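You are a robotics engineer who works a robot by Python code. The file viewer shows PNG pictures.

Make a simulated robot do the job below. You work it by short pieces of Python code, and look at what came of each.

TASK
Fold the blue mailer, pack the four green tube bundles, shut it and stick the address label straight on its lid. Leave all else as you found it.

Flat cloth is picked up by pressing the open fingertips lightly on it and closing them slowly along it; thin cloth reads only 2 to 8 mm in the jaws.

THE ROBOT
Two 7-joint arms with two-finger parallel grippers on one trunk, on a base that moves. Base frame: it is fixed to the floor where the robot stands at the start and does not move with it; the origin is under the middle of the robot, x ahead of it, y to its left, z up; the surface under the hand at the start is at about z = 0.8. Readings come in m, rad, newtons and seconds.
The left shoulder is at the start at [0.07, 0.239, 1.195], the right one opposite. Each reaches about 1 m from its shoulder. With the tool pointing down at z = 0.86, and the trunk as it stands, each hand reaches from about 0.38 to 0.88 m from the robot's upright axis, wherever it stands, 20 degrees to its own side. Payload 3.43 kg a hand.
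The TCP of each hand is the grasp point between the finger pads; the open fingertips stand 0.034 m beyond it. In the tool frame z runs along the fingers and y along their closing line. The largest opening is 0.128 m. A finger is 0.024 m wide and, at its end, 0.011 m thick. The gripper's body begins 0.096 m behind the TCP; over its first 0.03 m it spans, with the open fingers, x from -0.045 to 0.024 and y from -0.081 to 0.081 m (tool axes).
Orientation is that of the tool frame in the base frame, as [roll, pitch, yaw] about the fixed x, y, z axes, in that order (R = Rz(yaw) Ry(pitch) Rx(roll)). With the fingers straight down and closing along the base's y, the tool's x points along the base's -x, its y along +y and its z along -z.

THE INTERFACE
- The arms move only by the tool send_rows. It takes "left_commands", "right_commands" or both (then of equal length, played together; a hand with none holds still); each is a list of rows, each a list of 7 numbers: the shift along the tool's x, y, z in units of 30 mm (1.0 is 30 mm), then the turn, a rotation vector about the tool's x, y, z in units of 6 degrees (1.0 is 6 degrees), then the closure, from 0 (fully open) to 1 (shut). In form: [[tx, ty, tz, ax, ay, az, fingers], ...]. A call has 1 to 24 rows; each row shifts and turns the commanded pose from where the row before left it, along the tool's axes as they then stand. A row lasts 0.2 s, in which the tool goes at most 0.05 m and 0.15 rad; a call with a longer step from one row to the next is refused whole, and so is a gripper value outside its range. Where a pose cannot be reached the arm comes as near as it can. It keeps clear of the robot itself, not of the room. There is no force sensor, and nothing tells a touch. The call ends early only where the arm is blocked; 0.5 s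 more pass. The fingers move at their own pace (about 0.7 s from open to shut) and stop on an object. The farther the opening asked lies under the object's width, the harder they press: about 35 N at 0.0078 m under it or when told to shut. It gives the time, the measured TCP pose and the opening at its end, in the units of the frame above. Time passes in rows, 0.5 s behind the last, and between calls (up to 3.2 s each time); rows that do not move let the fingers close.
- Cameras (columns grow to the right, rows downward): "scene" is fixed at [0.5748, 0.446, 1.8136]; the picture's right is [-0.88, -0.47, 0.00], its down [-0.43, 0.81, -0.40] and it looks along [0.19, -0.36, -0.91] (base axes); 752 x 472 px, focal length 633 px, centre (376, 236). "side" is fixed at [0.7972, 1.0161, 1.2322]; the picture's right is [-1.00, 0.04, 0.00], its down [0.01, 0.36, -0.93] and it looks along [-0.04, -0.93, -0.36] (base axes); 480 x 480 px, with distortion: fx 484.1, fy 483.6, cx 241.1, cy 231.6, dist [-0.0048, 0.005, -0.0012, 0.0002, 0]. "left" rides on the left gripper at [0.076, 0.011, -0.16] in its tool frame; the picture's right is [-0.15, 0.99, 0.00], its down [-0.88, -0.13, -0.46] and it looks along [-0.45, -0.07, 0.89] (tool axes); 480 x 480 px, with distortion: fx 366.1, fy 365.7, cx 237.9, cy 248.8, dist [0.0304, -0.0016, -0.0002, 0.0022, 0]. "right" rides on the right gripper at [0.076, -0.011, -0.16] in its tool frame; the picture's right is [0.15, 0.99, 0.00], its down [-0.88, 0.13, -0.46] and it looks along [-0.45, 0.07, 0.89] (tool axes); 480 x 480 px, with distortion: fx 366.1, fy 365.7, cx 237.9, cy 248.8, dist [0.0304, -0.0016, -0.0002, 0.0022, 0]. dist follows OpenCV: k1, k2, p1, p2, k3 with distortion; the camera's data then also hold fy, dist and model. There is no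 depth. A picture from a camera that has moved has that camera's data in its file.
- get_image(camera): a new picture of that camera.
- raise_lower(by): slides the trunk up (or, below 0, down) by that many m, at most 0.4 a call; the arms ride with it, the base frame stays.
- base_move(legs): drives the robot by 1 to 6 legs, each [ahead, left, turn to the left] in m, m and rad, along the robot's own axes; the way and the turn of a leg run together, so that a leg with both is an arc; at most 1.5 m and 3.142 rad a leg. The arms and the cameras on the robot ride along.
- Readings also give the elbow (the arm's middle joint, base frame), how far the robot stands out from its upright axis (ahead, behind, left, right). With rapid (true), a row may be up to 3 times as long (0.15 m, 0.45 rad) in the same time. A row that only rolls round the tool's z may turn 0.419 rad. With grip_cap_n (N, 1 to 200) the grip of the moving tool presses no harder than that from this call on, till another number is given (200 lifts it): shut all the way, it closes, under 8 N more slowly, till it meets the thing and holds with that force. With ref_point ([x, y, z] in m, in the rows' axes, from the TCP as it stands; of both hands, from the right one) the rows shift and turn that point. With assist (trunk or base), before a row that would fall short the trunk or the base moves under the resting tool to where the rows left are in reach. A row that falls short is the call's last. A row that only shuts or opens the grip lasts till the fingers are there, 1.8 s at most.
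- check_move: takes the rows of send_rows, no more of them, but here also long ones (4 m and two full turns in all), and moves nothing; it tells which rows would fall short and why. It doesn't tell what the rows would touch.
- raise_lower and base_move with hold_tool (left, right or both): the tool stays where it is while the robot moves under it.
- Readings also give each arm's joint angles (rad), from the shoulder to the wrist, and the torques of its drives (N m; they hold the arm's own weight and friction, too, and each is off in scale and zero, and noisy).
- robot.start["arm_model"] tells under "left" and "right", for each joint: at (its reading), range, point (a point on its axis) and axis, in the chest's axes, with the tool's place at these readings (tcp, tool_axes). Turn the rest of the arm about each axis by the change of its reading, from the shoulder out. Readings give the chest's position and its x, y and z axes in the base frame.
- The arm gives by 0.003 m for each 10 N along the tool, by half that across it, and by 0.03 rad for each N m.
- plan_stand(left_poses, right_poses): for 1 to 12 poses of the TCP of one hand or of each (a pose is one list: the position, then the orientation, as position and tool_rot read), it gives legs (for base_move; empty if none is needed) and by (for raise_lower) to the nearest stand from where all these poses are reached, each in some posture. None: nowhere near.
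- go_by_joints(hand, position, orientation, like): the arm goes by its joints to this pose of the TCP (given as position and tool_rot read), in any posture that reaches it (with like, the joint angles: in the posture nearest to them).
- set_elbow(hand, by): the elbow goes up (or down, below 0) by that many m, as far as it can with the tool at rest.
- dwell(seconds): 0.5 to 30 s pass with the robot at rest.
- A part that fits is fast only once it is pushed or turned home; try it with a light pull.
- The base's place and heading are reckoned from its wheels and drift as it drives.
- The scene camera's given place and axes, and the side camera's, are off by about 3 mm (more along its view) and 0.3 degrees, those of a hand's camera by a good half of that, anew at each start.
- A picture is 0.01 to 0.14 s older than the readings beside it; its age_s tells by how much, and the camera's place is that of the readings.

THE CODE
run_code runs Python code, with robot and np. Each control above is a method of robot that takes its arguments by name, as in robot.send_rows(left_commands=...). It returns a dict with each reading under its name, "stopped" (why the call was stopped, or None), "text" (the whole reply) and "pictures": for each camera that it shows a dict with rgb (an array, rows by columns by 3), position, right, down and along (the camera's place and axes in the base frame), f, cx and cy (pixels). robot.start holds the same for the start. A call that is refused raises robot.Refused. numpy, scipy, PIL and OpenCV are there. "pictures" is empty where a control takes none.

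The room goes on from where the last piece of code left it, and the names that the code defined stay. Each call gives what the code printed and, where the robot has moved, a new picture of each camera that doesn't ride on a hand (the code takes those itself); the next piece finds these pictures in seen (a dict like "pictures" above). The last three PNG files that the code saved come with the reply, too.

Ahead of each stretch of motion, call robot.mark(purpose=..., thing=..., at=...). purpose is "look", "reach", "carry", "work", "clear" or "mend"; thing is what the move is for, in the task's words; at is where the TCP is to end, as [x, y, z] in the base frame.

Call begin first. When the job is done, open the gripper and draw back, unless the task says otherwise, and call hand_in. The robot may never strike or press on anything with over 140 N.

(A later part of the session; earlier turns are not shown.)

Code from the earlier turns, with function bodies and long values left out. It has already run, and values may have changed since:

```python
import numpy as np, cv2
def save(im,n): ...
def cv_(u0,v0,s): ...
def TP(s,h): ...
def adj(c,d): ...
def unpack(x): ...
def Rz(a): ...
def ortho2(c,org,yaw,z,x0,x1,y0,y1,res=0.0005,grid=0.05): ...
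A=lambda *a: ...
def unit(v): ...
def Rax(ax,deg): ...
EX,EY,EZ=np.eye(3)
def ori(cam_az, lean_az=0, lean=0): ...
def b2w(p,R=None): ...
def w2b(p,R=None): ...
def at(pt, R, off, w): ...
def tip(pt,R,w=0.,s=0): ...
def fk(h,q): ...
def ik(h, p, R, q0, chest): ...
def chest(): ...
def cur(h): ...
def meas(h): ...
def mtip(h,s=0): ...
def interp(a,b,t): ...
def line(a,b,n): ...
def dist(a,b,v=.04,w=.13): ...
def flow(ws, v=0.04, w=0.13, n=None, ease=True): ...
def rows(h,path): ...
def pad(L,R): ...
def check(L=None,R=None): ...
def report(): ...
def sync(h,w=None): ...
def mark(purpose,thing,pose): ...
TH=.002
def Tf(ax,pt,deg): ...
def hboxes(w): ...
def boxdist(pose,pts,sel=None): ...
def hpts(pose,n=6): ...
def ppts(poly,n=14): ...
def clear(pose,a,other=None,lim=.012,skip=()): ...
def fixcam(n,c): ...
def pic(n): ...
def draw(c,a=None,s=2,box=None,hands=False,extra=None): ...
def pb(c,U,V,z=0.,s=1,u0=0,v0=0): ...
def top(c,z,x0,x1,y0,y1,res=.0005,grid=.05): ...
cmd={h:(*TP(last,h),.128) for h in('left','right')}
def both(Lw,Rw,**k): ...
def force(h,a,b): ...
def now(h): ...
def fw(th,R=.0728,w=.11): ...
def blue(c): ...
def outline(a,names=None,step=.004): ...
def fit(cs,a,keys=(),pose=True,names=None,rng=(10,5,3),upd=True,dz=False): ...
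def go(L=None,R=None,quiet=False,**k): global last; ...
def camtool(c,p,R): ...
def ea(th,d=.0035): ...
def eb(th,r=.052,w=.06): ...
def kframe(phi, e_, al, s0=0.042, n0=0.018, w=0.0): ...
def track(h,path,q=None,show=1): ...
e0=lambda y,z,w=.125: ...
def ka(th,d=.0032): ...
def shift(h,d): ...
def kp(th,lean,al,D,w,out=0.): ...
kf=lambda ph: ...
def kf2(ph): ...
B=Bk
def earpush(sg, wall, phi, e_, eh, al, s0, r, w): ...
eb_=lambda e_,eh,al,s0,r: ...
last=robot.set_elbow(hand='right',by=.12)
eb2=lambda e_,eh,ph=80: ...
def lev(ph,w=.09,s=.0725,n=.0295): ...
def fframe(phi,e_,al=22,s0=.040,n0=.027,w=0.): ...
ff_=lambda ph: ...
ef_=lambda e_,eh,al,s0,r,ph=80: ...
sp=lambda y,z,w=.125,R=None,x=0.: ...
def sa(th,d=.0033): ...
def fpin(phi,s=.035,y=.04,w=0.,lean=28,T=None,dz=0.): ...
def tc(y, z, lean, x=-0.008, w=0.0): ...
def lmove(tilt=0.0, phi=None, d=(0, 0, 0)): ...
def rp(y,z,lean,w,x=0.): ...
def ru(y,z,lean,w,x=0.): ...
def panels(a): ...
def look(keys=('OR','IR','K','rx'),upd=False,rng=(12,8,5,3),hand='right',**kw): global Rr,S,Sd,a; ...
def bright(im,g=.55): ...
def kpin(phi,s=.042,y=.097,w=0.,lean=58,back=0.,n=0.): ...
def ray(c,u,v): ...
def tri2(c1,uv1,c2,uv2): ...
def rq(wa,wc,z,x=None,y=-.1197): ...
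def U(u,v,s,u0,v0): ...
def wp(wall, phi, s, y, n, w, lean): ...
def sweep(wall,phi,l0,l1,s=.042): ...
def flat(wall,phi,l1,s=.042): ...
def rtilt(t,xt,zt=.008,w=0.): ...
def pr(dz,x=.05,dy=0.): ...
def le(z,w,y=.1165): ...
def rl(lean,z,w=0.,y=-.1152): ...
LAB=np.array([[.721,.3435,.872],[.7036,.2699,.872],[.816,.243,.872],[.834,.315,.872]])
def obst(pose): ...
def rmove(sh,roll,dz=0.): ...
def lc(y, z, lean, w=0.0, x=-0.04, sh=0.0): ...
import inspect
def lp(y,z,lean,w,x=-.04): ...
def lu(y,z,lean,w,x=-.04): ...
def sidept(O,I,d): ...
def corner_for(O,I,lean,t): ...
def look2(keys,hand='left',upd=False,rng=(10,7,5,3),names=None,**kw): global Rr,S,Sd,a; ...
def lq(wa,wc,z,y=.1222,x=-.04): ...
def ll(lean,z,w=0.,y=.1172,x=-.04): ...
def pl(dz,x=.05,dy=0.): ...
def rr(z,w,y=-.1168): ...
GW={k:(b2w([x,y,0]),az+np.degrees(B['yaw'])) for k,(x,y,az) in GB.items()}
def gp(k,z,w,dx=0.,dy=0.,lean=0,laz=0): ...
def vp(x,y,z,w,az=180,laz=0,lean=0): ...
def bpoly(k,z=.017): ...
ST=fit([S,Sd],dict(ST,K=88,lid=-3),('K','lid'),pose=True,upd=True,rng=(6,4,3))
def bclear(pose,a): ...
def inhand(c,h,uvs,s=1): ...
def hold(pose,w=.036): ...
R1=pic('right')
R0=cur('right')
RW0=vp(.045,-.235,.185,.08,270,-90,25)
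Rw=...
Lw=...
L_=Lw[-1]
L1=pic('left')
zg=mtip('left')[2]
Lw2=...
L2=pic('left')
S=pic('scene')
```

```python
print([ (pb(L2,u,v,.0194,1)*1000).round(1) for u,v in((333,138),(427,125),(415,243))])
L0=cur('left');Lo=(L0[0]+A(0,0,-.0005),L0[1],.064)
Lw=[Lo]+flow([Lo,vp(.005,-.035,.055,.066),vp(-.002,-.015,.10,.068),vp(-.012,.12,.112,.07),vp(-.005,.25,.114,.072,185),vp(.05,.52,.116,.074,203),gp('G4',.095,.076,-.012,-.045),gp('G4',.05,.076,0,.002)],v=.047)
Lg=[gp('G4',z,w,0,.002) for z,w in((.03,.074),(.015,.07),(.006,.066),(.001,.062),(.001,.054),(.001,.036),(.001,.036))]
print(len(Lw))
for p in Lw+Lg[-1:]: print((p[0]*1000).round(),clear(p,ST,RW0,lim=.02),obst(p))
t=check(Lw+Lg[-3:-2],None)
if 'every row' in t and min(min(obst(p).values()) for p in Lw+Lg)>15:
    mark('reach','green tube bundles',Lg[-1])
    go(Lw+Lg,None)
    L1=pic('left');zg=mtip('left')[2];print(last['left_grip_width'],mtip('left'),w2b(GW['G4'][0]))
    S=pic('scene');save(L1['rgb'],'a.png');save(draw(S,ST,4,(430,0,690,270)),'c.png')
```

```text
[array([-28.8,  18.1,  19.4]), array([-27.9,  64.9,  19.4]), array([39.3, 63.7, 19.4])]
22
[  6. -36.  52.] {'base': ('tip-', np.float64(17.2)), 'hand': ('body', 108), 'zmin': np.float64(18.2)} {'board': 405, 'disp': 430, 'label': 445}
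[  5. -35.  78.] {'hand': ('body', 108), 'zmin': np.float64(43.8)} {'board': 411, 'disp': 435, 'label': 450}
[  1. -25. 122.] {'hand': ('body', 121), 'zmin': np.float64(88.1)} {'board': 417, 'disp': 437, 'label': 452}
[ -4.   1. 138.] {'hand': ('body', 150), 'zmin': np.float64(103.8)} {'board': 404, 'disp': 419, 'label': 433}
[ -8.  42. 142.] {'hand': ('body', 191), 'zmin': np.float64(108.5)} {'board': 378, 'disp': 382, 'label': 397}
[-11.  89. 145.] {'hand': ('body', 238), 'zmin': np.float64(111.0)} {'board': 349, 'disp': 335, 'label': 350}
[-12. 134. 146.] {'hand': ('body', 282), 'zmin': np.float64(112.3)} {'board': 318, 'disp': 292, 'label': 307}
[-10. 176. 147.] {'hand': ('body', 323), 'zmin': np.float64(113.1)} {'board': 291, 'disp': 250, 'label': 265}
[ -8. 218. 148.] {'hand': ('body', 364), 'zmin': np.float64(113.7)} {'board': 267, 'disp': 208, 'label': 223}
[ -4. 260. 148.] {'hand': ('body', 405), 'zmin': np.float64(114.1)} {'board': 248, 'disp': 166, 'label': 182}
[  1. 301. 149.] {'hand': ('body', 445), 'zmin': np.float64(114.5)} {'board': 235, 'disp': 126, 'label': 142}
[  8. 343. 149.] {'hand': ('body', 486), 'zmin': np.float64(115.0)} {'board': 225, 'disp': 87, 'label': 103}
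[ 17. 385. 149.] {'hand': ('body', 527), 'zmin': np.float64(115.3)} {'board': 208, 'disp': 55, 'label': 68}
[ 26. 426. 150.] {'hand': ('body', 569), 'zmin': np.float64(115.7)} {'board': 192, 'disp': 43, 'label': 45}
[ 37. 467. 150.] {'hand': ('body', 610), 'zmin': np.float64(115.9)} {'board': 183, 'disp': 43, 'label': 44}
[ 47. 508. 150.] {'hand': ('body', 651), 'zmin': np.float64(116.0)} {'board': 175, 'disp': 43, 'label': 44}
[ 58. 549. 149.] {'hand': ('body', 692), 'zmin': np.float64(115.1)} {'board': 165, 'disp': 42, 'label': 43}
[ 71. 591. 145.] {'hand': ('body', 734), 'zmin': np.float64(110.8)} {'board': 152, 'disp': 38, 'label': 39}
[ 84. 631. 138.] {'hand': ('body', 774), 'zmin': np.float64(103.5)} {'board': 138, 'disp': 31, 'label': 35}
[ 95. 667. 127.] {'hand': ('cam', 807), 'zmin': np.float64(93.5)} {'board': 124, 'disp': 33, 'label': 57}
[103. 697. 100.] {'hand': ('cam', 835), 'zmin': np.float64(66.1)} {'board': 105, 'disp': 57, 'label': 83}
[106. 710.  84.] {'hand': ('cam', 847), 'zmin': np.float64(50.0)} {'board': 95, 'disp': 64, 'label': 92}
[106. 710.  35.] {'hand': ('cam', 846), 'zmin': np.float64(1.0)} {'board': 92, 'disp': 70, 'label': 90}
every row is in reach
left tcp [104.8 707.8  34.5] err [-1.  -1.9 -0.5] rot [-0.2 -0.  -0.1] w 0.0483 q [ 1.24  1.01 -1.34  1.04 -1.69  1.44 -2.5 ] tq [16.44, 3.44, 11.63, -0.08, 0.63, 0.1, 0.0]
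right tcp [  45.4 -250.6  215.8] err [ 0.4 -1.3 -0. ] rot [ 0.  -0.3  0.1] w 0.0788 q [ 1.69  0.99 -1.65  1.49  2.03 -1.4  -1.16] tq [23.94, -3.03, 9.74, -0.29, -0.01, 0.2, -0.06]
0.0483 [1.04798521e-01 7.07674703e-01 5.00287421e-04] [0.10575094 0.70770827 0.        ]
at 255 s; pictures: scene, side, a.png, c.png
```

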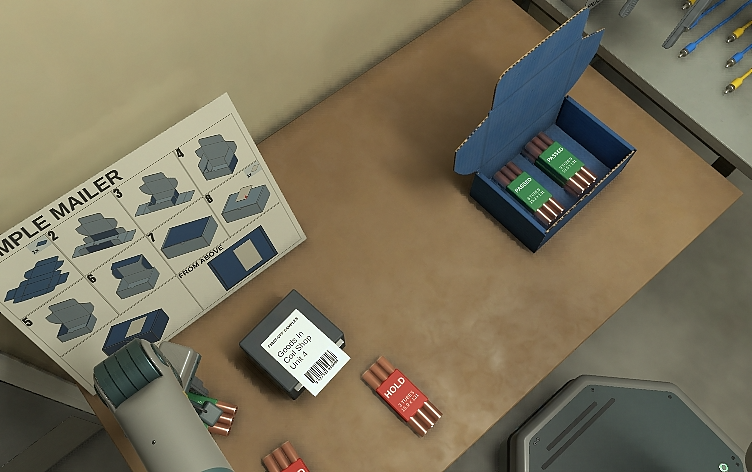

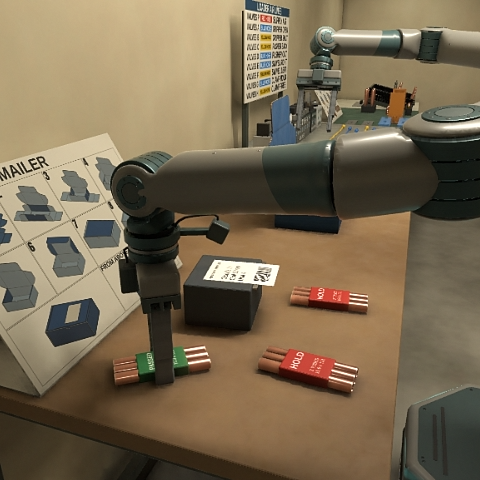

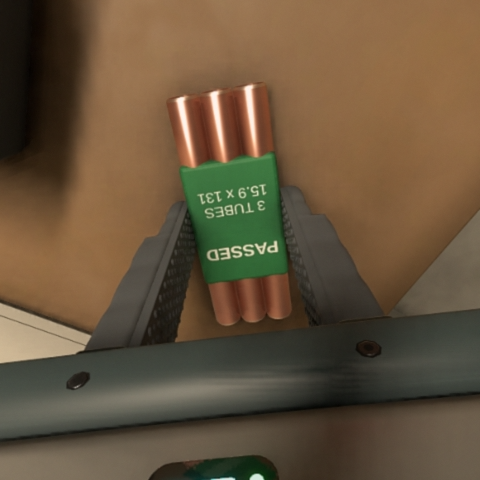

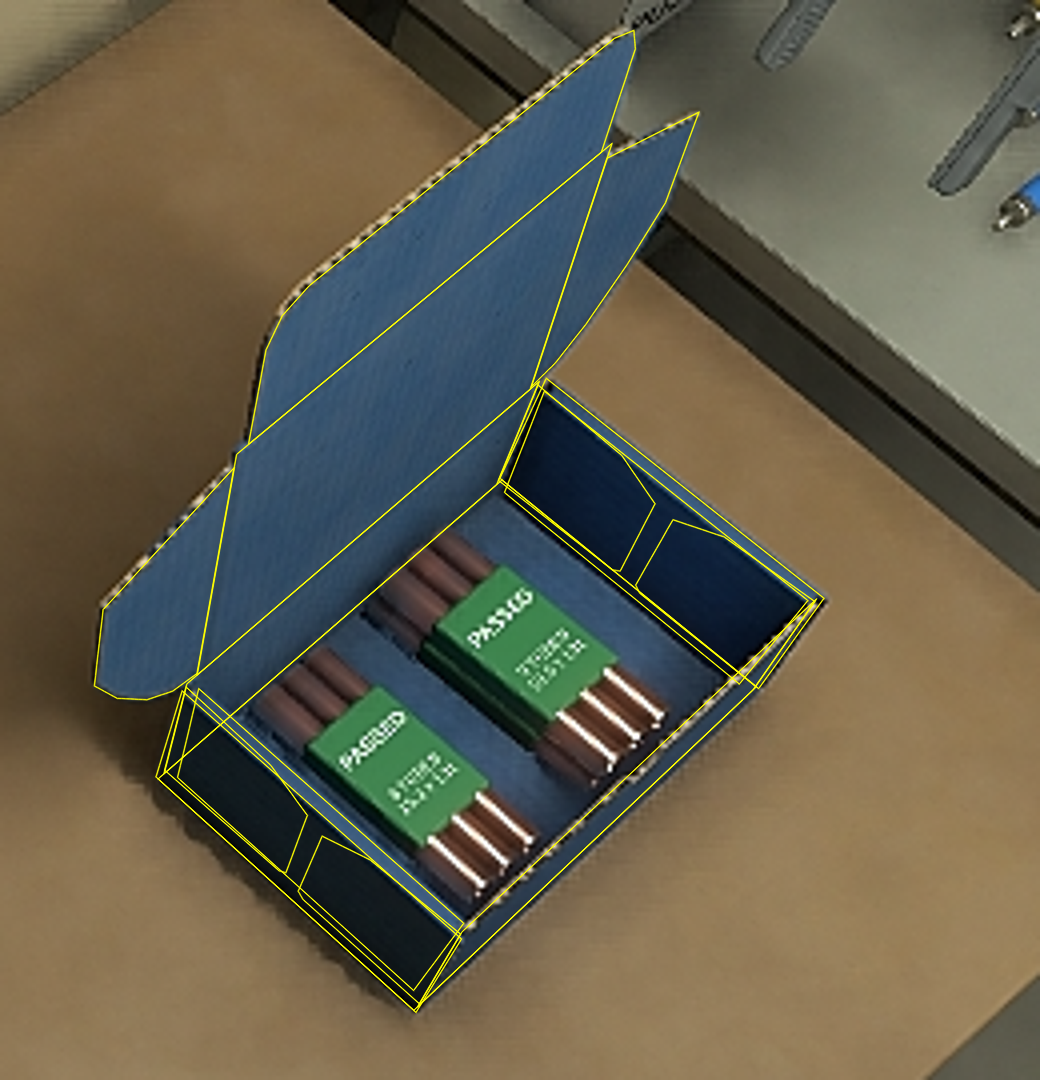

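```python
L0=cur('left')
Lw=flow([L0,gp('G4',.05,.036,0,0),gp('G4',.105,.036,-.012,-.04),vp(.045,.52,.12,.036,202),vp(-.012,.27,.115,.036,184),vp(-.008,.11,.108,.036),vp(.004,.048,.092,.036),vp(.007,.043,.05,.036),vp(.007,.043,.031,.036)],v=.046)+[vp(.007,.043,.022,.036),vp(.007,.043,.0172,.036)]
print(len(Lw))
for p in Lw: print((p[0]*1000).round(),clear(p,ST,lim=.012),bclear(p,ST),obst(p))
t=check(Lw,None)
if 'every row' in t and min(min(obst(p).values()) for p in Lw)>25:
    mark('carry','green tube bundles',Lw[-1])
    go(Lw,None);print(mtip('left'))
    L2=pic('left');S=pic('scene');save(bright(L2['rgb'],.7),'a.png');save(draw(S,ST,4,(430,0,690,270)),'c.png')
```

```text
21
[106. 709.  63.] {'zmin': np.float64(29.3)} {} {'board': 96, 'disp': 79, 'label': 104}
[104. 700. 107.] {'zmin': np.float64(72.8)} {} {'board': 118, 'disp': 76, 'label': 101}
[ 94. 668. 139.] {'zmin': np.float64(104.9)} {} {'board': 141, 'disp': 55, 'label': 76}
[ 81. 631. 146.] {'zmin': np.float64(112.4)} {} {'board': 154, 'disp': 40, 'label': 52}
[ 66. 587. 151.] {'zmin': np.float64(117.3)} {} {'board': 168, 'disp': 44, 'label': 45}
[ 51. 540. 154.] {'zmin': np.float64(119.7)} {} {'board': 181, 'disp': 47, 'label': 48}
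[ 38. 496. 154.] {'zmin': np.float64(119.9)} {} {'board': 191, 'disp': 47, 'label': 48}
[ 25. 453. 153.] {'zmin': np.float64(119.5)} {} {'board': 201, 'disp': 46, 'label': 48}
[ 12. 409. 153.] {'zmin': np.float64(118.7)} {} {'board': 212, 'disp': 54, 'label': 66}
[  0. 364. 152.] {'zmin': np.float64(117.6)} {} {'board': 229, 'disp': 86, 'label': 101}
[ -8. 320. 150.] {'zmin': np.float64(116.4)} {} {'board': 241, 'disp': 127, 'label': 141}
[-12. 275. 149.] {'zmin': np.float64(115.2)} {} {'board': 254, 'disp': 170, 'label': 184}
[-12. 230. 148.] {'zmin': np.float64(113.9)} {} {'board': 272, 'disp': 213, 'label': 228}
[-11. 185. 146.] {'zmin': np.float64(112.4)} {} {'board': 296, 'disp': 258, 'label': 273}
[ -9. 139. 144.] {'zmin': np.float64(110.1)} {'lid': 24, 'dL': 23} {'board': 318, 'disp': 299, 'label': 313}
[ -6.  93. 140.] {'zmin': np.float64(106.1)} {'F': 23, 'lid': 20, 'dL': 20, 'OL': 23, 'IL': 23} {'board': 341, 'disp': 337, 'label': 351}
[  3.  49. 128.] {'zmin': np.float64(93.7)} {'F': 16, 'K': 13, 'lid': 9} {'board': 360, 'disp': 370, 'label': 385}
[ 7. 43. 85.] {'zmin': np.float64(51.4)} {'F': 16, 'K': 4, 'lid': 15} {'board': 349, 'disp': 361, 'label': 376}
[ 7. 43. 65.] {'zmin': np.float64(31.0)} {'F': 16, 'K': 3} {'board': 343, 'disp': 355, 'label': 371}
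[ 7. 43. 56.] {'zmin': np.float64(22.0)} {'base': 17, 'F': 16, 'K': 3} {'board': 340, 'disp': 353, 'label': 369}
[ 7. 43. 51.] {'zmin': np.float64(17.2)} {'base': 12, 'F': 16, 'K': 3} {'board': 339, 'disp': 352, 'label': 368}
every row is in reach
left tcp [ 6.6 37.5 54.7] err [-0.4 -5.5  3.5] rot [-0.2  0.1 -0.2] w 0.0483 q [ 1.31  0.13 -1.48  1.52 -1.83  1.6  -1.72] tq [19.41, -1.21, 12.9, 1.71, 0.0, 0.09, -0.04]
right tcp [  44.8 -252.2  215.3] err [-0.2 -2.8 -0.5] rot [ 0.1 -0.3  0.1] w 0.0788 q [ 1.69  1.   -1.65  1.49  2.02 -1.4  -1.16] tq [23.32, -2.64, 9.81, -0.19, 0.07, 0.25, -0.07]
[0.00659675 0.03733272 0.02070024]
at 260 s; pictures: scene, side, a.png, c.png
```

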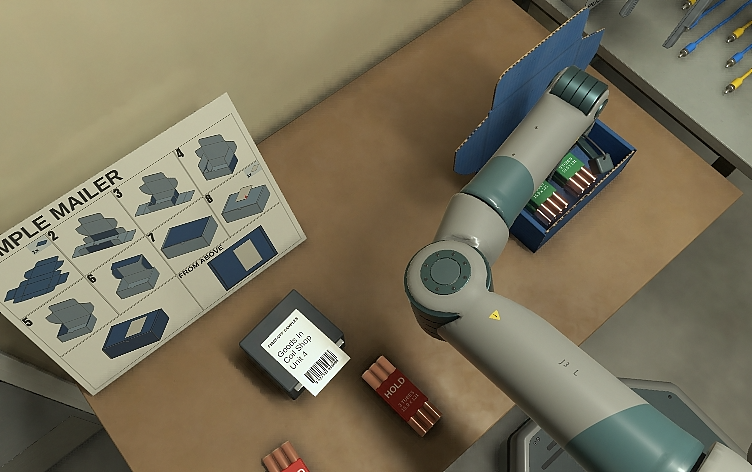

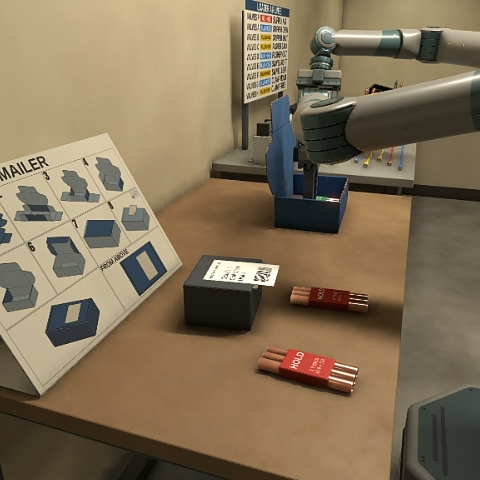

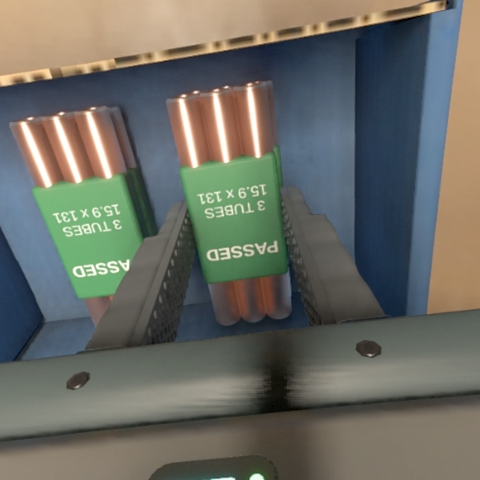

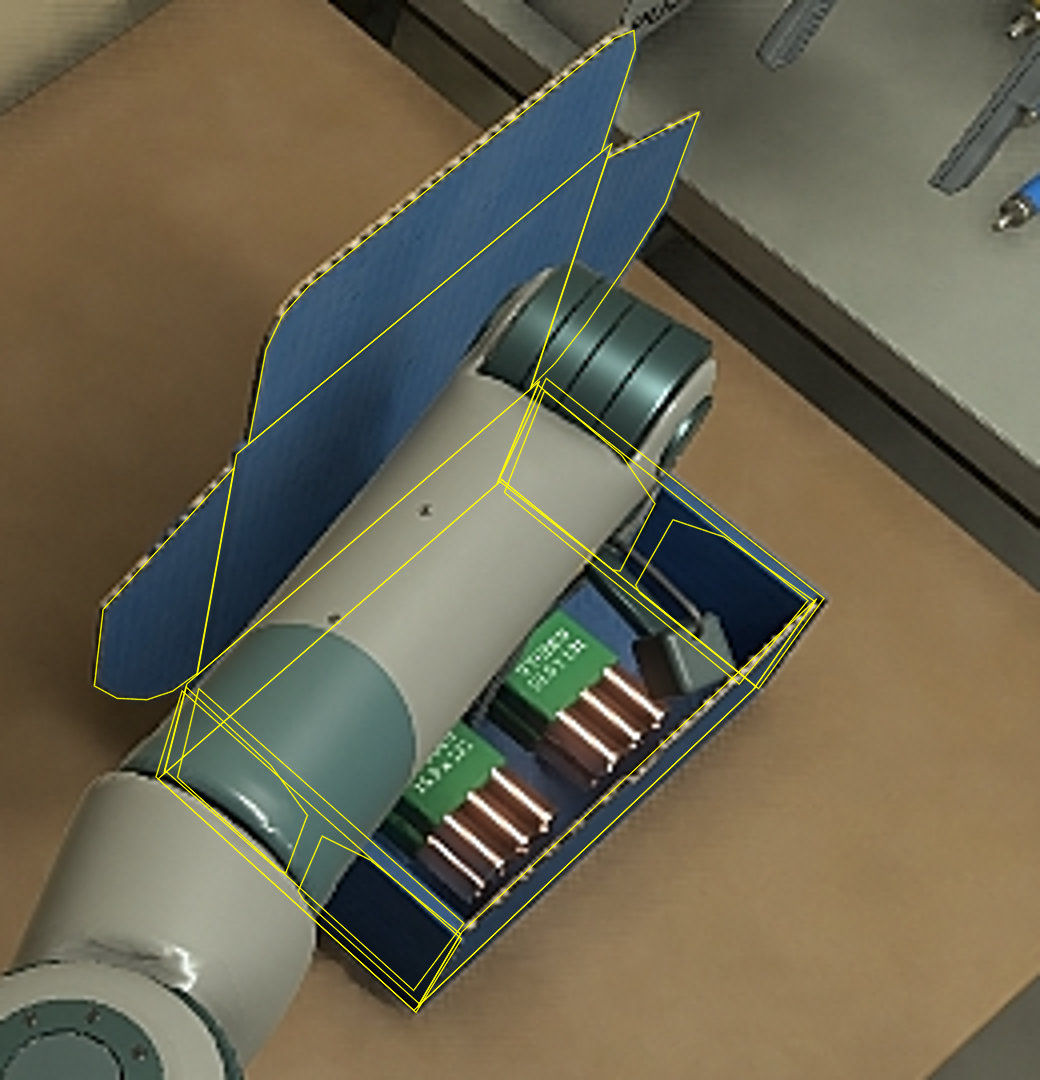

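```python
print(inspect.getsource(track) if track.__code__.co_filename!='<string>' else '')
def lidT(al,K=None):
    K=ST['K'] if K is None else K
    return Tf(-EY,(.0767,0),K)@Tf(-EY,(.1555,0),180-al-K)
AL0=180-ST['K']-ST['lid']
def fl(side,al,de,w=0.,back=0.,n=0.):
    sg=1 if side=='L' else -1
    s,d,be=GRIP[side];be=np.radians(be)
    T=lidT(al)@Tf(sg*EX,(0,sg*.1085),de)
    z=-A(np.cos(be),sg*np.sin(be),0);x=A(np.sin(be),-np.cos(be),0) if sg>0 else A(-np.sin(be),-np.cos(be),0)
    M=T[:3,:3]@np.stack([x,np.cross(z,x),z],1)
    return tip((T@A(.1555+s,sg*(.1085+d),TH/2+n,1))[:3]-M[:,2]*back,M,w)
GRIP={'L':(.085,.043,36),'R':(.100,.037,8)}
def stt(al,de=96,tu=0,dR=None): return dict(ST,lid=180-al-ST['K'],dL=de,dR=de if dR is None else dR,tuck=tu)
print(AL0,fl('L',AL0,0)[1].round(2),fl('R',AL0,0)[1].round(2))
seq=[(AL0,0),(AL0,24),(AL0,48),(AL0,72),(AL0-3,96),(78,96),(60,96),(44,96)]
for al,de in seq:
    l,r=fl('L',al,de),fl('R',al,de)
    print(round(al),de,(l[0]*1000).round(),clear(l,stt(al,de),r,lim=.02,skip=('dL',)),(r[0]*1000).round(),clear(r,stt(al,de),lim=.02,skip=('dR',)))
for tu in(60,70,80,90,100): print(tu,clear(fl('L',44,92),stt(44,92,tu),lim=.03,skip=('dL',)))
L0=cur('left')
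appL=[vp(0,.06,.10,.06,190),vp(0,.15,.15,.05,225,90,15),fl('L',AL0,0,.04,.08)]
track('left',appL+[fl('L',al,de) for al,de in seq]);track('right',[fl('R',al,de) for al,de in seq])
check(appL+[fl('L',al,de) for al,de in seq],[cur('right')]*3+[fl('R',al,de) for al,de in seq])
```

```text
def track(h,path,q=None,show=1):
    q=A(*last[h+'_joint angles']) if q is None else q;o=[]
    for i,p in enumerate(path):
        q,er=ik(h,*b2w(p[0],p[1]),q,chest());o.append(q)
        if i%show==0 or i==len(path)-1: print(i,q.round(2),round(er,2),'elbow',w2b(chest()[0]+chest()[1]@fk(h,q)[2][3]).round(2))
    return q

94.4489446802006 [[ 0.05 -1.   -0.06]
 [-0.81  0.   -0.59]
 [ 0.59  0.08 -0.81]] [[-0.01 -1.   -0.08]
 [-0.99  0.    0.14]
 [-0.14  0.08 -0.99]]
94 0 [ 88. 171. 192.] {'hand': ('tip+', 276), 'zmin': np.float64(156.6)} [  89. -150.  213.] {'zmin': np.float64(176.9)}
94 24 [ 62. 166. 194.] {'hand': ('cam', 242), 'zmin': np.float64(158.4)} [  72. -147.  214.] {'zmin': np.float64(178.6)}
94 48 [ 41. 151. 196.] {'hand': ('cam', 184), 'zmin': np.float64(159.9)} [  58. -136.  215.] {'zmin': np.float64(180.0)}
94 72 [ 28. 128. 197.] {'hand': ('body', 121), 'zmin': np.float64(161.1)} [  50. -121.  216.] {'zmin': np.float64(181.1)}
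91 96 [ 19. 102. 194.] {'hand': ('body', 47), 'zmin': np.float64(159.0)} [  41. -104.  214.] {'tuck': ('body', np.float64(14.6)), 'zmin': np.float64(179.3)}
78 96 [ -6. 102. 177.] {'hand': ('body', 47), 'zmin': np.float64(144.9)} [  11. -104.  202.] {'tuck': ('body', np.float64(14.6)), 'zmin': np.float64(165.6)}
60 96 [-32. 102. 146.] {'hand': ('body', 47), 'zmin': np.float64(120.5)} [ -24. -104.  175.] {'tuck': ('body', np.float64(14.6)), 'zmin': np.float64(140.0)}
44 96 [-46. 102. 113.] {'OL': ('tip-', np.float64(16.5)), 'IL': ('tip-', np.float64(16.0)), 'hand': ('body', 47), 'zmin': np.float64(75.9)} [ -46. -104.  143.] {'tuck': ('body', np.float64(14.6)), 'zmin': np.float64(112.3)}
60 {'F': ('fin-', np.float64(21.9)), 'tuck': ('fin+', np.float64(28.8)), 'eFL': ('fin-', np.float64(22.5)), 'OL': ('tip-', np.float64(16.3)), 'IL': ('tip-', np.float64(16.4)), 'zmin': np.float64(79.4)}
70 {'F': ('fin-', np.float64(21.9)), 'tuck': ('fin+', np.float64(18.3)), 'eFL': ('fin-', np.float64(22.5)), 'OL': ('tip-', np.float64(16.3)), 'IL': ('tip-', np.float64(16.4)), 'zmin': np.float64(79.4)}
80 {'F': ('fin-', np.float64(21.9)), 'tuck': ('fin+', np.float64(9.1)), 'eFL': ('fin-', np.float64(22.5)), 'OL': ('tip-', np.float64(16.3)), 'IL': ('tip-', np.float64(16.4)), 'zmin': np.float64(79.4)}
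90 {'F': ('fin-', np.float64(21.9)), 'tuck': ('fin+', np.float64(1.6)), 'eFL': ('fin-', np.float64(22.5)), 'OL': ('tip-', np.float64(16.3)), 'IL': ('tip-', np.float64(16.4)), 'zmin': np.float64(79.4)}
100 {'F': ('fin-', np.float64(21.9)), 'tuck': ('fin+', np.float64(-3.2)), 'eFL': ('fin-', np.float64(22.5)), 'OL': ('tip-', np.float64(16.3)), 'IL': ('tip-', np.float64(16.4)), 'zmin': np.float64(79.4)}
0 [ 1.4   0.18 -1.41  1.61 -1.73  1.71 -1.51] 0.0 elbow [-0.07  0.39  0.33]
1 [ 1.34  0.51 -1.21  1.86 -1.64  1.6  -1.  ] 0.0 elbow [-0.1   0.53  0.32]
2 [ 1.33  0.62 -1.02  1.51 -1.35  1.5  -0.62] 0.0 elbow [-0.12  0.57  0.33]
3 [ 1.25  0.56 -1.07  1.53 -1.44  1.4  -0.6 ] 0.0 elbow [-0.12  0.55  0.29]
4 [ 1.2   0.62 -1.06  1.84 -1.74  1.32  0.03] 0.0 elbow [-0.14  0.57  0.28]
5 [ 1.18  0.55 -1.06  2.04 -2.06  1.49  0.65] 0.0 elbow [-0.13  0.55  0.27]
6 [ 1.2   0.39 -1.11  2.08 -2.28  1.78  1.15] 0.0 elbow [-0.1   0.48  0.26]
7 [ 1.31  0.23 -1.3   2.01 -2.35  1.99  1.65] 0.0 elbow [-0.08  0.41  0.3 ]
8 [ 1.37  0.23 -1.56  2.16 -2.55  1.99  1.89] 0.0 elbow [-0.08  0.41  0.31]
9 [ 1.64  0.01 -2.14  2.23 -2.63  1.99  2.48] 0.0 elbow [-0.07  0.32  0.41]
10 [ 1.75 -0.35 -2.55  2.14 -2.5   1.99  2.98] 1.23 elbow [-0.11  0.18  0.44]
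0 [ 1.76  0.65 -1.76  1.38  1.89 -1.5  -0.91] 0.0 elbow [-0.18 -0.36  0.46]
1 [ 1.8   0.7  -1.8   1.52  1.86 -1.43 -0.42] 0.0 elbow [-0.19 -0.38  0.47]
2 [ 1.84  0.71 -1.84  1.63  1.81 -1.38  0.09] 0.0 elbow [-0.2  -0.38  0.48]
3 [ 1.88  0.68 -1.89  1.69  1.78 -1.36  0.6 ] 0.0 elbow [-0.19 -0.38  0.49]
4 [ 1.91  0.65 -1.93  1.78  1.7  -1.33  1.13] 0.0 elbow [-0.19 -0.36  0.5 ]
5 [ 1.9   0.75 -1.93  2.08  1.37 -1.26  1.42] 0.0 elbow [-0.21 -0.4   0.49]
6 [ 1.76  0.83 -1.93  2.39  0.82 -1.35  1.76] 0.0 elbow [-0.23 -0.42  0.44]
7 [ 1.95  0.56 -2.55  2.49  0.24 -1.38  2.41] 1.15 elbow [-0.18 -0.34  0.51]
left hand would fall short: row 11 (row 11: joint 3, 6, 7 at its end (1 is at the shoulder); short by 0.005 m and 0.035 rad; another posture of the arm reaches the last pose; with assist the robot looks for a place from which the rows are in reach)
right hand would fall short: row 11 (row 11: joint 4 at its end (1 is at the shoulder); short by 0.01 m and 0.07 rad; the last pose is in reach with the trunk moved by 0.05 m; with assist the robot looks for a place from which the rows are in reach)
at 260 s; pictures: scene, side
```

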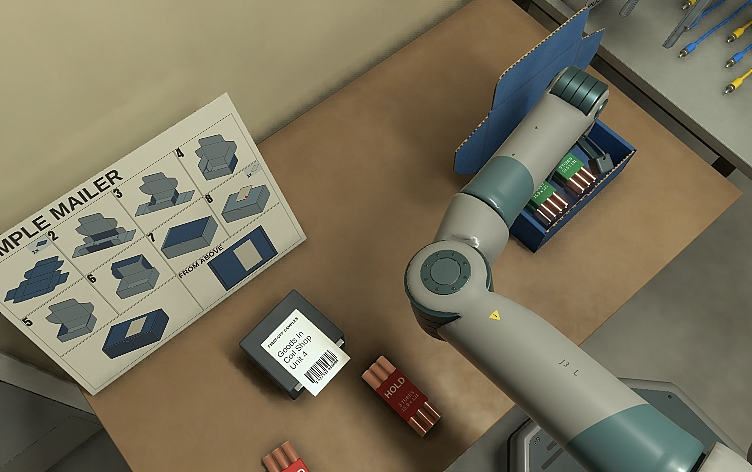

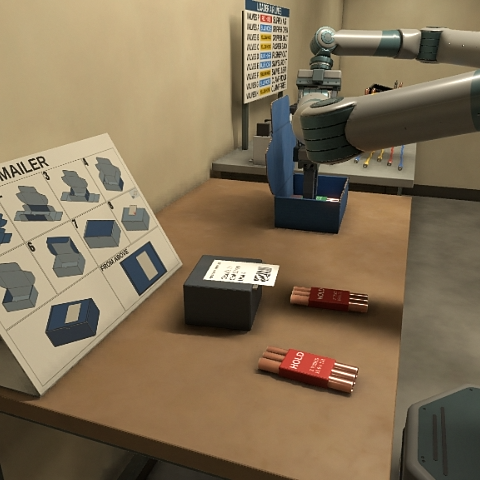

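```python
LB=np.array([w2b(x) for x in LAB]);print(LB.round(4))
print(np.array(robot.start['arm_model']['left']['range']).round(2).tolist(), w2b(chest()[0]).round(3))
def lidpt(al,tu,s=None,t=None,n=-.0013):
    T=lidT(al)
    if t is not None: return (T@Tf(-EY,(.305,0),tu)@A(.305+t,0,TH/2+n,1))[:3]
    return (T@A(.1555+s,0,TH/2+n,1))[:3]
def roof(al,tu,t=.042,s=.085,y=-.02,bias=0.):
    f=lidpt(al,tu,t=t);r=lidpt(al,tu,s=s,n=-.0013+bias);d=r-f;lean=np.degrees(np.arctan2(d[2],d[0]))
    return tip(f+A(0,y,0),ori(270,180,lean),np.linalg.norm(d),1)
def hz(pt,az,tilt,cam,w=0.):
    # hand pointing to azimuth az, tilted down by tilt, jaws closing vertically; cam=+1 camera on its left side
    z=Rz(np.radians(az))@A(np.cos(np.radians(tilt)),0,-np.sin(np.radians(tilt)));x=Rz(np.radians(az))@A(0,cam,0)
    return tip(pt,np.stack([x,np.cross(z,x),z],1),w)
def dense(ws,v=.06,w=.25):
    o=[]
    for p,q in zip(ws,ws[1:]): o+=line(p,q,int(np.ceil(dist(p,q,v,w))))
    return o
def sim(h,path,ch,q):
    rg=np.array(robot.start['arm_model'][h]['range']);E=[];Mg=[]
    for p in path:
        q,e=ik(h,*b2w(p[0],p[1]),q,ch);E.append(e);Mg.append(np.minimum(q-rg[:,0],rg[:,1]-q))
    Mg=np.array(Mg);return q,round(max(E),2),round(Mg.min(),2),int(Mg.min(0).argmin())+1
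def chest_at(dx,dy,dz,dyaw):
    cp,cR=chest();b=b2w([-.576,.130,0]);Q=Rz(np.radians(dyaw))
    return b+Q@(cp-b)+Rz(B['yaw'])@A(dx,dy,dz),Q@cR
PL=dense([cur('left')]+appL+[fl('L',al,de) for al,de in seq])
PR=dense([cur('right')]+[fl('R',al,de) for al,de in seq]+[roof(44,90),roof(32,110),roof(20,107)])
qL=A(*last['left_joint angles']);qR=A(*last['right_joint angles'])
import time;t0=time.time()
for dx,dy,dz,dw in((-.12,0,0,0),(-.12,-.1,0,0),(-.12,-.1,.1,0),(-.12,-.1,-.1,0),(-.15,-.13,0,0),(-.12,-.16,0,0),(-.12,-.1,0,10)):
    ch=chest_at(dx,dy,dz,dw);q,*a1=sim('left',PL,ch,qL);q2,*a2=sim('right',PR,ch,qR);o=[]
    for cam in(1,-1):
        P=dense([fl('L',44,96,0,.06),hz([-.06,.3,.11],3,15,cam),hz([0,.52,.072],4.5,15,cam),hz([-.03,.5,.13],3,15,cam),hz([-.046,-.01,.095],0,10,cam)])
        o.append(sim('left',P,ch,q)[1:])
    print(dx,dy,dz,dw,'L',a1,q.round(1),'R',a2,'lab',o,round(time.time()-t0))
```

```text
[[-0.0201  0.5591  0.072 ]
 [-0.0129  0.4838  0.072 ]
 [ 0.1021  0.4944  0.072 ]
 [ 0.0961  0.5683  0.072 ]]
[[-1.15, 2.97], [-0.4, 2.57], [-2.57, 2.57], [0.03, 2.51], [-2.86, 2.86], [-2.01, 2.01], [-3.0, 3.0]] [-0.572  0.131  0.396]
-0.12 0 0 0 L [np.float64(0.0), np.float64(0.02), 5] [ 1.6 -0.1 -2.4  1.9 -2.8  1.8  2.6] R [np.float64(0.0), np.float64(0.33), 4] lab [(np.float64(9.88), np.float64(0.02), 2), (np.float64(9.88), np.float64(0.02), 2)] 14
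-0.12 -0.1 0 0 L [np.float64(1.53), np.float64(0.02), 5] [ 1.7  0.  -2.5  2.1 -2.8  1.8  2.7] R [np.float64(0.0), np.float64(0.33), 3] lab [(np.float64(7.93), np.float64(0.02), 2), (np.float64(7.88), np.float64(0.02), 2)] 27
-0.12 -0.1 0.1 0 L [np.float64(3.36), np.float64(0.02), 3] [ 1.5  0.  -2.5  1.8 -2.8  1.8  2.7] R [np.float64(0.0), np.float64(0.16), 3] lab [(np.float64(10.71), np.float64(0.02), 2), (np.float64(10.69), np.float64(0.02), 2)] 40
-0.12 -0.1 -0.1 0 L [np.float64(0.0), np.float64(0.02), 5] [ 1.9  0.1 -2.5  2.2 -2.8  1.8  2.7] R [np.float64(0.0), np.float64(0.25), 6] lab [(np.float64(9.58), np.float64(0.02), 2), (np.float64(9.58), np.float64(0.02), 2)] 53
-0.15 -0.13 0 0 L [np.float64(2.54), np.float64(0.02), 3] [ 1.7  0.1 -2.5  2.  -2.8  1.8  2.7] R [np.float64(19.11), np.float64(0.02), 4] lab [(np.float64(7.65), np.float64(0.02), 2), (np.float64(7.05), np.float64(0.02), 2)] 65
-0.12 -0.16 0 0 L [np.float64(3.31), np.float64(0.02), 3] [ 1.7  0.2 -2.5  2.1 -2.8  1.8  2.7] R [np.float64(0.0), np.float64(0.31), 3] lab [(np.float64(7.98), np.float64(0.02), 2), (np.float64(8.05), np.float64(0.02), 2)] 77
-0.12 -0.1 0 10 L [np.float64(1.19), np.float64(0.02), 3] [ 1.7 -0.1 -2.5  1.9 -2.8  1.7  2.7] R [np.float64(0.0), np.float64(0.25), 4] lab [(np.float64(7.54), np.float64(0.02), 2), (np.float64(8.12), np.float64(0.02), 2)] 90
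at 260 s; pictures: none, as the robot has not moved
```

```python
def hboxes(w):
    o=[];e=max(.064,w/2+.017)
    for s in(-1,1):
        o+=[((-.012,.012),sorted((s*w/2,s*(w/2+.011))),(0,.034)),((-.015,.015),sorted((s*w/2,s*(w/2+.017))),(-.096,0))]
    return o+[((-.045,.024),(-e,e),(-.126,-.096)),((-.045,.03),(-.06,.06),(-.16,-.126)),((-.05,.05),(-.055,.055),(-.29,-.16)),((.04,.11),(-.035,.035),(-.2,-.148))]
GRIP={'L':(.100,.037,8),'R':(.085,.043,30)}
seq=[(AL0,0),(AL0,24),(AL0,48),(AL0,72),(AL0-3,95),(78,95),(60,95),(46,95)]
for al,de in seq:
    l,r=fl('L',al,de),fl('R',al,de)
    print(round(al),de,(l[0]*1000).round(),clear(l,stt(al,de),r,lim=.02,skip=('dL',)),(r[0]*1000).round(),clear(r,stt(al,de),lim=.02,skip=('dR',)))
for tu in(60,70,80,90): print(tu,clear(fl('R',46,92),stt(46,92,tu),lim=.03,skip=('dR',)).get('tuck'))
appL=[vp(0,.06,.10,.06,190),vp(0,.15,.18,.05,230,90,5),fl('L',AL0,0,.04,.06)]
PL=[fl('L',al,de) for al,de in seq];PR=[fl('R',al,de) for al,de in seq]
q=track('left',appL+PL+[roof(46,72),roof(32,110),roof(20,107)]);track('right',PR)
check(appL+PL,[cur('right')]*3+PR)
def hz2(pt,az,tilt,cam,w=0.,yaw=0.):
    # pads parallel to the label plane, which is tipped about its width axis (near end up); hand points to az within that plane
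    z=Rz(np.radians(az))@EX;x=Rz(np.radians(az))@A(0,cam,0)
    return tip(pt,Rz(np.radians(yaw))@Rax(EY,tilt)@np.stack([x,np.cross(z,x),z],1),w)
for dx in(0,-.1):
  ch=chest_at(dx,0,0,0);q0,*_=sim('left',[roof(20,107)],ch,q)
  for az in(-30,-50,-70):
    o=[]
    for cam in(1,-1):
        P=dense([roof(20,107),hz2([-.08,.4,.15],az,35,cam),hz2([0,.54,.072],az,10,cam,yaw=5),hz2([-.03,.5,.13],az,15,cam),hz2([-.046,.01,.095],az,10,cam)],.08,.35)
        o.append(sim('left',P,ch,q0)[1:])
    print(dx,az,o)
```

```text
94 0 [ 89. 150. 213.] {'hand': ('cam', 251), 'zmin': np.float64(176.9)} [  88. -168.  194.] {'zmin': np.float64(157.7)}
94 24 [ 72. 147. 214.] {'hand': ('cam', 224), 'zmin': np.float64(178.6)} [  63. -163.  196.] {'zmin': np.float64(159.4)}
94 48 [ 58. 136. 215.] {'hand': ('body', 191), 'zmin': np.float64(180.0)} [  43. -149.  197.] {'zmin': np.float64(161.0)}
94 72 [ 50. 121. 216.] {'hand': ('body', 132), 'zmin': np.float64(181.1)} [  31. -127.  198.] {'zmin': np.float64(162.2)}
91 95 [ 41. 105. 214.] {'hand': ('body', 72), 'zmin': np.float64(179.3)} [  22. -103.  196.] {'zmin': np.float64(160.1)}
78 95 [ 10. 105. 202.] {'hand': ('body', 72), 'zmin': np.float64(165.6)} [  -3. -103.  179.] {'zmin': np.float64(145.8)}
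60 95 [-24. 105. 175.] {'hand': ('body', 72), 'zmin': np.float64(140.1)} [ -30. -103.  149.] {'zmin': np.float64(121.1)}
46 95 [-44. 105. 147.] {'hand': ('body', 72), 'zmin': np.float64(116.0)} [ -44. -103.  121.] {'OR': ('tip-', np.float64(19.8)), 'IR': ('tip-', np.float64(19.6)), 'zmin': np.float64(54.0)}
60 ('fin+', np.float64(19.2))
70 ('fin+', np.float64(9.5))
80 ('fin+', np.float64(1.3))
90 ('fin+', np.float64(-4.0))
0 [ 1.4   0.18 -1.41  1.61 -1.73  1.71 -1.51] 0.0 elbow [-0.07  0.39  0.33]
1 [ 1.46  0.42 -1.27  1.79 -1.6   1.75 -0.86] 0.0 elbow [-0.08  0.49  0.36]
2 [ 1.55  0.33 -1.23  1.35 -1.52  1.81 -0.47] 0.0 elbow [-0.07  0.45  0.4 ]
3 [ 1.47  0.34 -1.26  1.4  -1.58  1.73 -0.46] 0.0 elbow [-0.08  0.46  0.37]
4 [ 1.47  0.36 -1.26  1.51 -1.62  1.72  0.04] 0.0 elbow [-0.08  0.47  0.36]
5 [ 1.47  0.34 -1.27  1.59 -1.66  1.74  0.54] 0.0 elbow [-0.08  0.46  0.37]
6 [ 1.48  0.3  -1.28  1.6  -1.7   1.78  1.01] 0.0 elbow [-0.07  0.44  0.37]
7 [ 1.47  0.25 -1.29  1.63 -1.77  1.82  1.47] 0.0 elbow [-0.07  0.42  0.37]
8 [ 1.45  0.28 -1.35  1.91 -1.98  1.82  1.67] 0.0 elbow [-0.07  0.43  0.35]
9 [ 1.4   0.27 -1.5   2.18 -2.34  1.9   1.89] 0.0 elbow [-0.07  0.42  0.33]
10 [ 1.4   0.21 -1.75  2.28 -2.64  1.99  2.08] 0.0 elbow [-0.07  0.4   0.32]
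11 [ 1.36 -0.1  -1.13  1.15 -1.64  1.99 -0.26] 0.0 elbow [-0.08  0.27  0.32]
12 [ 1.31 -0.02 -1.26  1.6  -1.96  1.88 -0.02] 0.0 elbow [-0.08  0.3   0.29]
13 [ 1.28 -0.01 -1.36  1.76 -2.15  1.87  0.1 ] 0.0 elbow [-0.09  0.31  0.28]
0 [ 1.61  0.79 -1.64  1.32  2.11 -1.38 -1.14] 0.0 elbow [-0.21 -0.41  0.41]
1 [ 1.66  0.93 -1.69  1.64  1.93 -1.13 -0.56] 0.0 elbow [-0.26 -0.45  0.42]
2 [ 1.7   0.97 -1.72  1.89  1.61 -1.04  0.15] 0.0 elbow [-0.27 -0.46  0.43]
3 [ 1.71  0.91 -1.72  2.05  1.31 -1.17  0.85] 0.0 elbow [-0.25 -0.45  0.43]
4 [ 1.7   0.78 -1.71  2.15  1.12 -1.41  1.45] 0.0 elbow [-0.21 -0.41  0.43]
5 [ 1.6   0.83 -1.74  2.36  0.74 -1.47  1.66] 0.0 elbow [-0.22 -0.42  0.4 ]
6 [ 1.9   0.53 -2.55  2.49  0.15 -1.53  2.41] 0.34 elbow [-0.17 -0.33  0.49]
7 [ 1.62  0.55 -2.55  2.47 -0.24 -1.86  2.37] 0.0 elbow [-0.16 -0.34  0.39]
every row is in reach
0 -30 [(np.float64(3.58), np.float64(0.02), 3), (np.float64(3.59), np.float64(0.02), 3)]
0 -50 [(np.float64(0.0), np.float64(0.15), 6), (np.float64(0.92), np.float64(0.02), 4)]
0 -70 [(np.float64(0.0), np.float64(0.15), 6), (np.float64(0.0), np.float64(0.02), 7)]
-0.1 -30 [(np.float64(0.98), np.float64(0.02), 5), (np.float64(0.98), np.float64(0.02), 2)]
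-0.1 -50 [(np.float64(0.0), np.float64(0.28), 6), (np.float64(0.0), np.float64(0.05), 7)]
-0.1 -70 [(np.float64(0.0), np.float64(0.27), 6), (np.float64(0.0), np.float64(0.02), 7)]
at 260 s; pictures: scene, side
```

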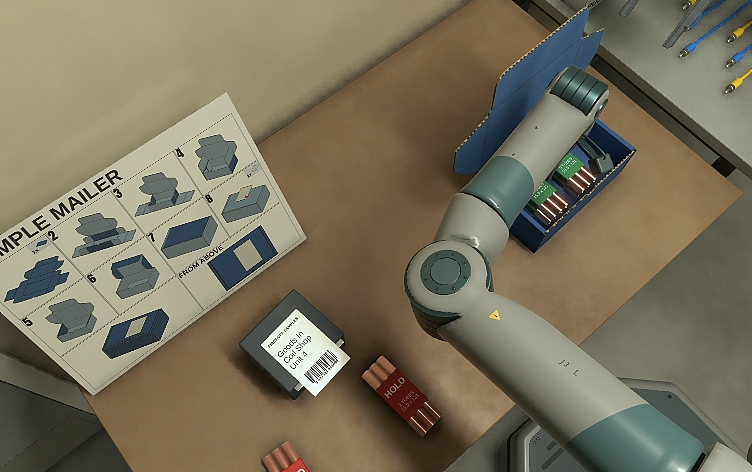

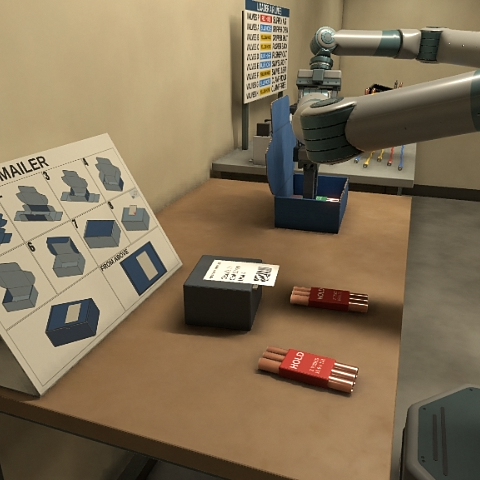

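```python
PLf=appL+PL+[fl('L',46,88,.03,.05),roof(46,72),roof(32,110),roof(20,107)]
PRf=PR+[fl('R',46,88,.03,.05)]
PRf+=[(PRf[-1][0]+A(0,-.08,.03),PRf[-1][1],.03)]
check(PLf,[cur('right')]*3+PRf)
for dx,dz in((0,0),(0,.1),(0,-.1),(-.08,0),(-.1,-.05),(-.1,.05)):
    ch=chest_at(dx,0,dz,0)
    print(dx,dz,'L',sim('left',dense([cur('left')]+PLf),ch,qL)[1:],'R',sim('right',dense([cur('right')]+PRf),ch,qR)[1:])
```

```text
right hand would fall short: row 12, 13, 14, 15 (row 12: joint 4 at its end (1 is at the shoulder); short by 0.036 m and 0.07 rad; the last pose is in reach with the trunk moved by 0.1 m; with assist the robot looks for a place from which the rows are in reach)
0 0 L (np.float64(0.0), np.float64(0.02), 6) R (np.float64(3.62), np.float64(0.02), 4)
0 0.1 L (np.float64(0.0), np.float64(0.02), 6) R (np.float64(0.0), np.float64(0.1), 4)
0 -0.1 L (np.float64(0.0), np.float64(0.02), 6) R (np.float64(8.65), np.float64(0.02), 3)
-0.08 0 L (np.float64(0.0), np.float64(0.07), 6) R (np.float64(0.0), np.float64(0.08), 4)
-0.1 -0.05 L (np.float64(0.0), np.float64(0.05), 2) R (np.float64(0.0), np.float64(0.06), 4)
-0.1 0.05 L (np.float64(0.0), np.float64(0.02), 5) R (np.float64(0.0), np.float64(0.21), 4)
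at 260 s; pictures: scene, side
```

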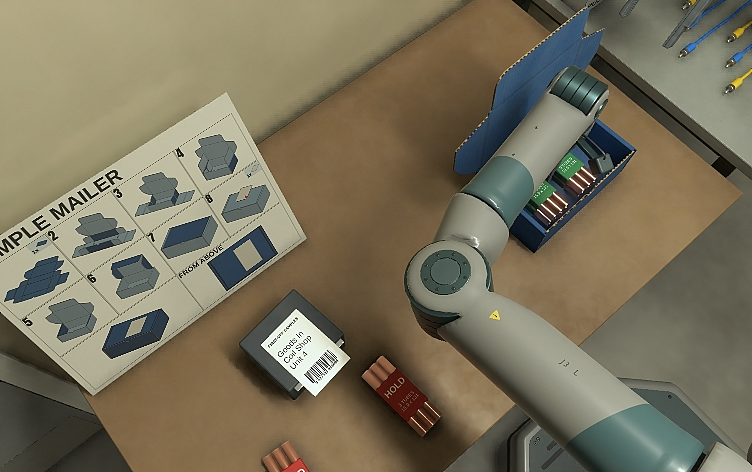

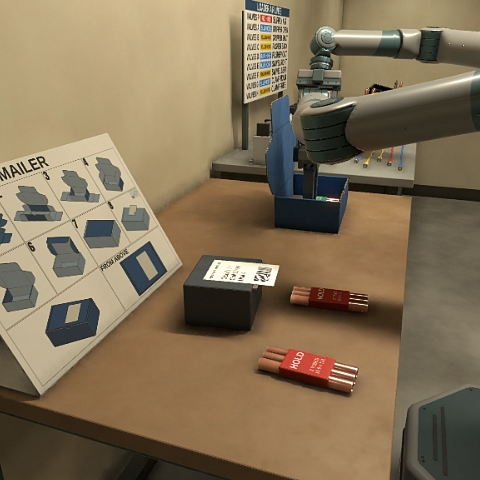

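```python
def sim2(h,path,ch,q,wt=.25):
    # like sim, but drifts away from joint ends as the robot's own elbow choice does
    rg=np.array(robot.start['arm_model'][h]['range']);E=[];Mg=[];Q=[]
    for p in path:
        m0=q-rg[:,0];m1=rg[:,1]-q;push=np.maximum(0,.5-m0)-np.maximum(0,.5-m1)
        q,e=ik(h,*b2w(p[0],p[1]),q+wt*push,ch);E.append(e);Mg.append(np.minimum(q-rg[:,0],rg[:,1]-q));Q.append(q)
    Mg=np.array(Mg);return q,float(round(max(E),2)),float(round(Mg.min(),2)),int(Mg.min(0).argmin())+1
for dx,dz in((0,.1),(-.08,0),(-.06,.06)):
    ch=chest_at(dx,0,dz,0);q0,*r=sim2('left',dense([cur('left')]+PLf),ch,qL,.8)
    print(dx,dz,'L',r,'R',sim2('right',dense([cur('right')]+PRf),ch,qR,.8)[1:])
    for az in(-35,-50):
        P=dense([roof(20,107),hz2([-.08,.4,.15],az,35,1),hz2([0,.54,.072],az,10,1,yaw=5),hz2([-.03,.5,.13],az,15,1),hz2([-.046,.01,.095],az,10,1)],.08,.35)
        print('   label',az,sim2('left',P,ch,q0,.8)[1:])
```

```text
0 0.1 L [0.0, 0.09, 5] R (0.0, 0.1, 4)
   label -35 (0.0, 0.06, 5)
   label -50 (0.0, 0.37, 4)
-0.08 0 L [0.0, 0.19, 2] R (0.0, 0.08, 4)
   label -35 (0.0, 0.02, 5)
   label -50 (0.0, 0.42, 4)
-0.06 0.06 L [0.0, 0.16, 5] R (0.0, 0.14, 4)
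   label -35 (0.0, 0.02, 5)
   label -50 (0.0, 0.46, 4)
at 260 s; pictures: none, as the robot has not moved
```

```python
L0=cur('left')
Lo=(L0[0]+A(0,.001,-.0005),L0[1],.063)
mark('clear','green tube bundles',(Lo[0]+A(0,0,.1),))
go([Lo],None,quiet=True)
before={h:meas(h)[0] for h in('left','right')}
last=robot.raise_lower(by=.10);print(last['stopped'],last['text'][:300])
for h in('left','right'):
    print(h,((meas(h)[0]-before[h])*1000).round(1));cmd[h]=(cmd[h][0]+A(0,0,.1),cmd[h][1],cmd[h][2])
report()
S=pic('scene');Sd=pic('side');L1=pic('left');R1=pic('right')
a=fit([S,Sd],ST,('K','lid','dL','dR','tuck'),pose=True,upd=False,rng=(6,4,3))
save(bright(draw(L1,ST,2),.7),'a.png');save(bright(draw(R1,ST,2),.7),'b.png');save(draw(S,ST,4,(430,0,690,270)),'c.png')
```

```text
None t: 263.0
left_position: [0.5781, -0.1565, 0.9534]
left_tool_rot: [-3.138, -0.001, 2.812]
left_grip_width: 0.0632
left_joint angles: [1.318, 0.138, -1.491, 1.529, -1.824, 1.599, -1.714]
left_joint torques: [20.36, -1.63, 13.89, 1.85, 0.5, 0.25, 0.02]
left_elbow: [0.6072, 0.1858, 1.1917]
right_positio
left [ -0.6   0.8 100.6]
right [-0.2  0.2 99.8]
left tcp [  5.   39.7 153.4] err [-2.  -4.3  2.7] rot [-0.2  0.1 -0.2] w 0.0632 q [ 1.32  0.14 -1.49  1.53 -1.82  1.6  -1.71] tq [20.36, -1.63, 13.89, 1.85, 0.5, 0.25, 0.02]
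right tcp [  44.8 -251.8  315.1] err [-0.2 -2.4 -0.7] rot [ 0.1 -0.3  0.1] w 0.0788 q [ 1.7   0.99 -1.66  1.49  2.03 -1.4  -1.16] tq [24.1, -2.12, 9.91, -0.06, 0.01, 0.15, -0.03]
fit d(mm) [1.  0.5] dyaw 0.86 dz 0.0 {'K': np.float64(88.0), 'lid': np.float64(-2.5), 'dL': np.float64(-0.3), 'dR': np.float64(8.3), 'tuck': np.float64(1.7)} [173, 203] med 0.39
at 263 s; pictures: scene, side, a.png, b.png, c.png
```

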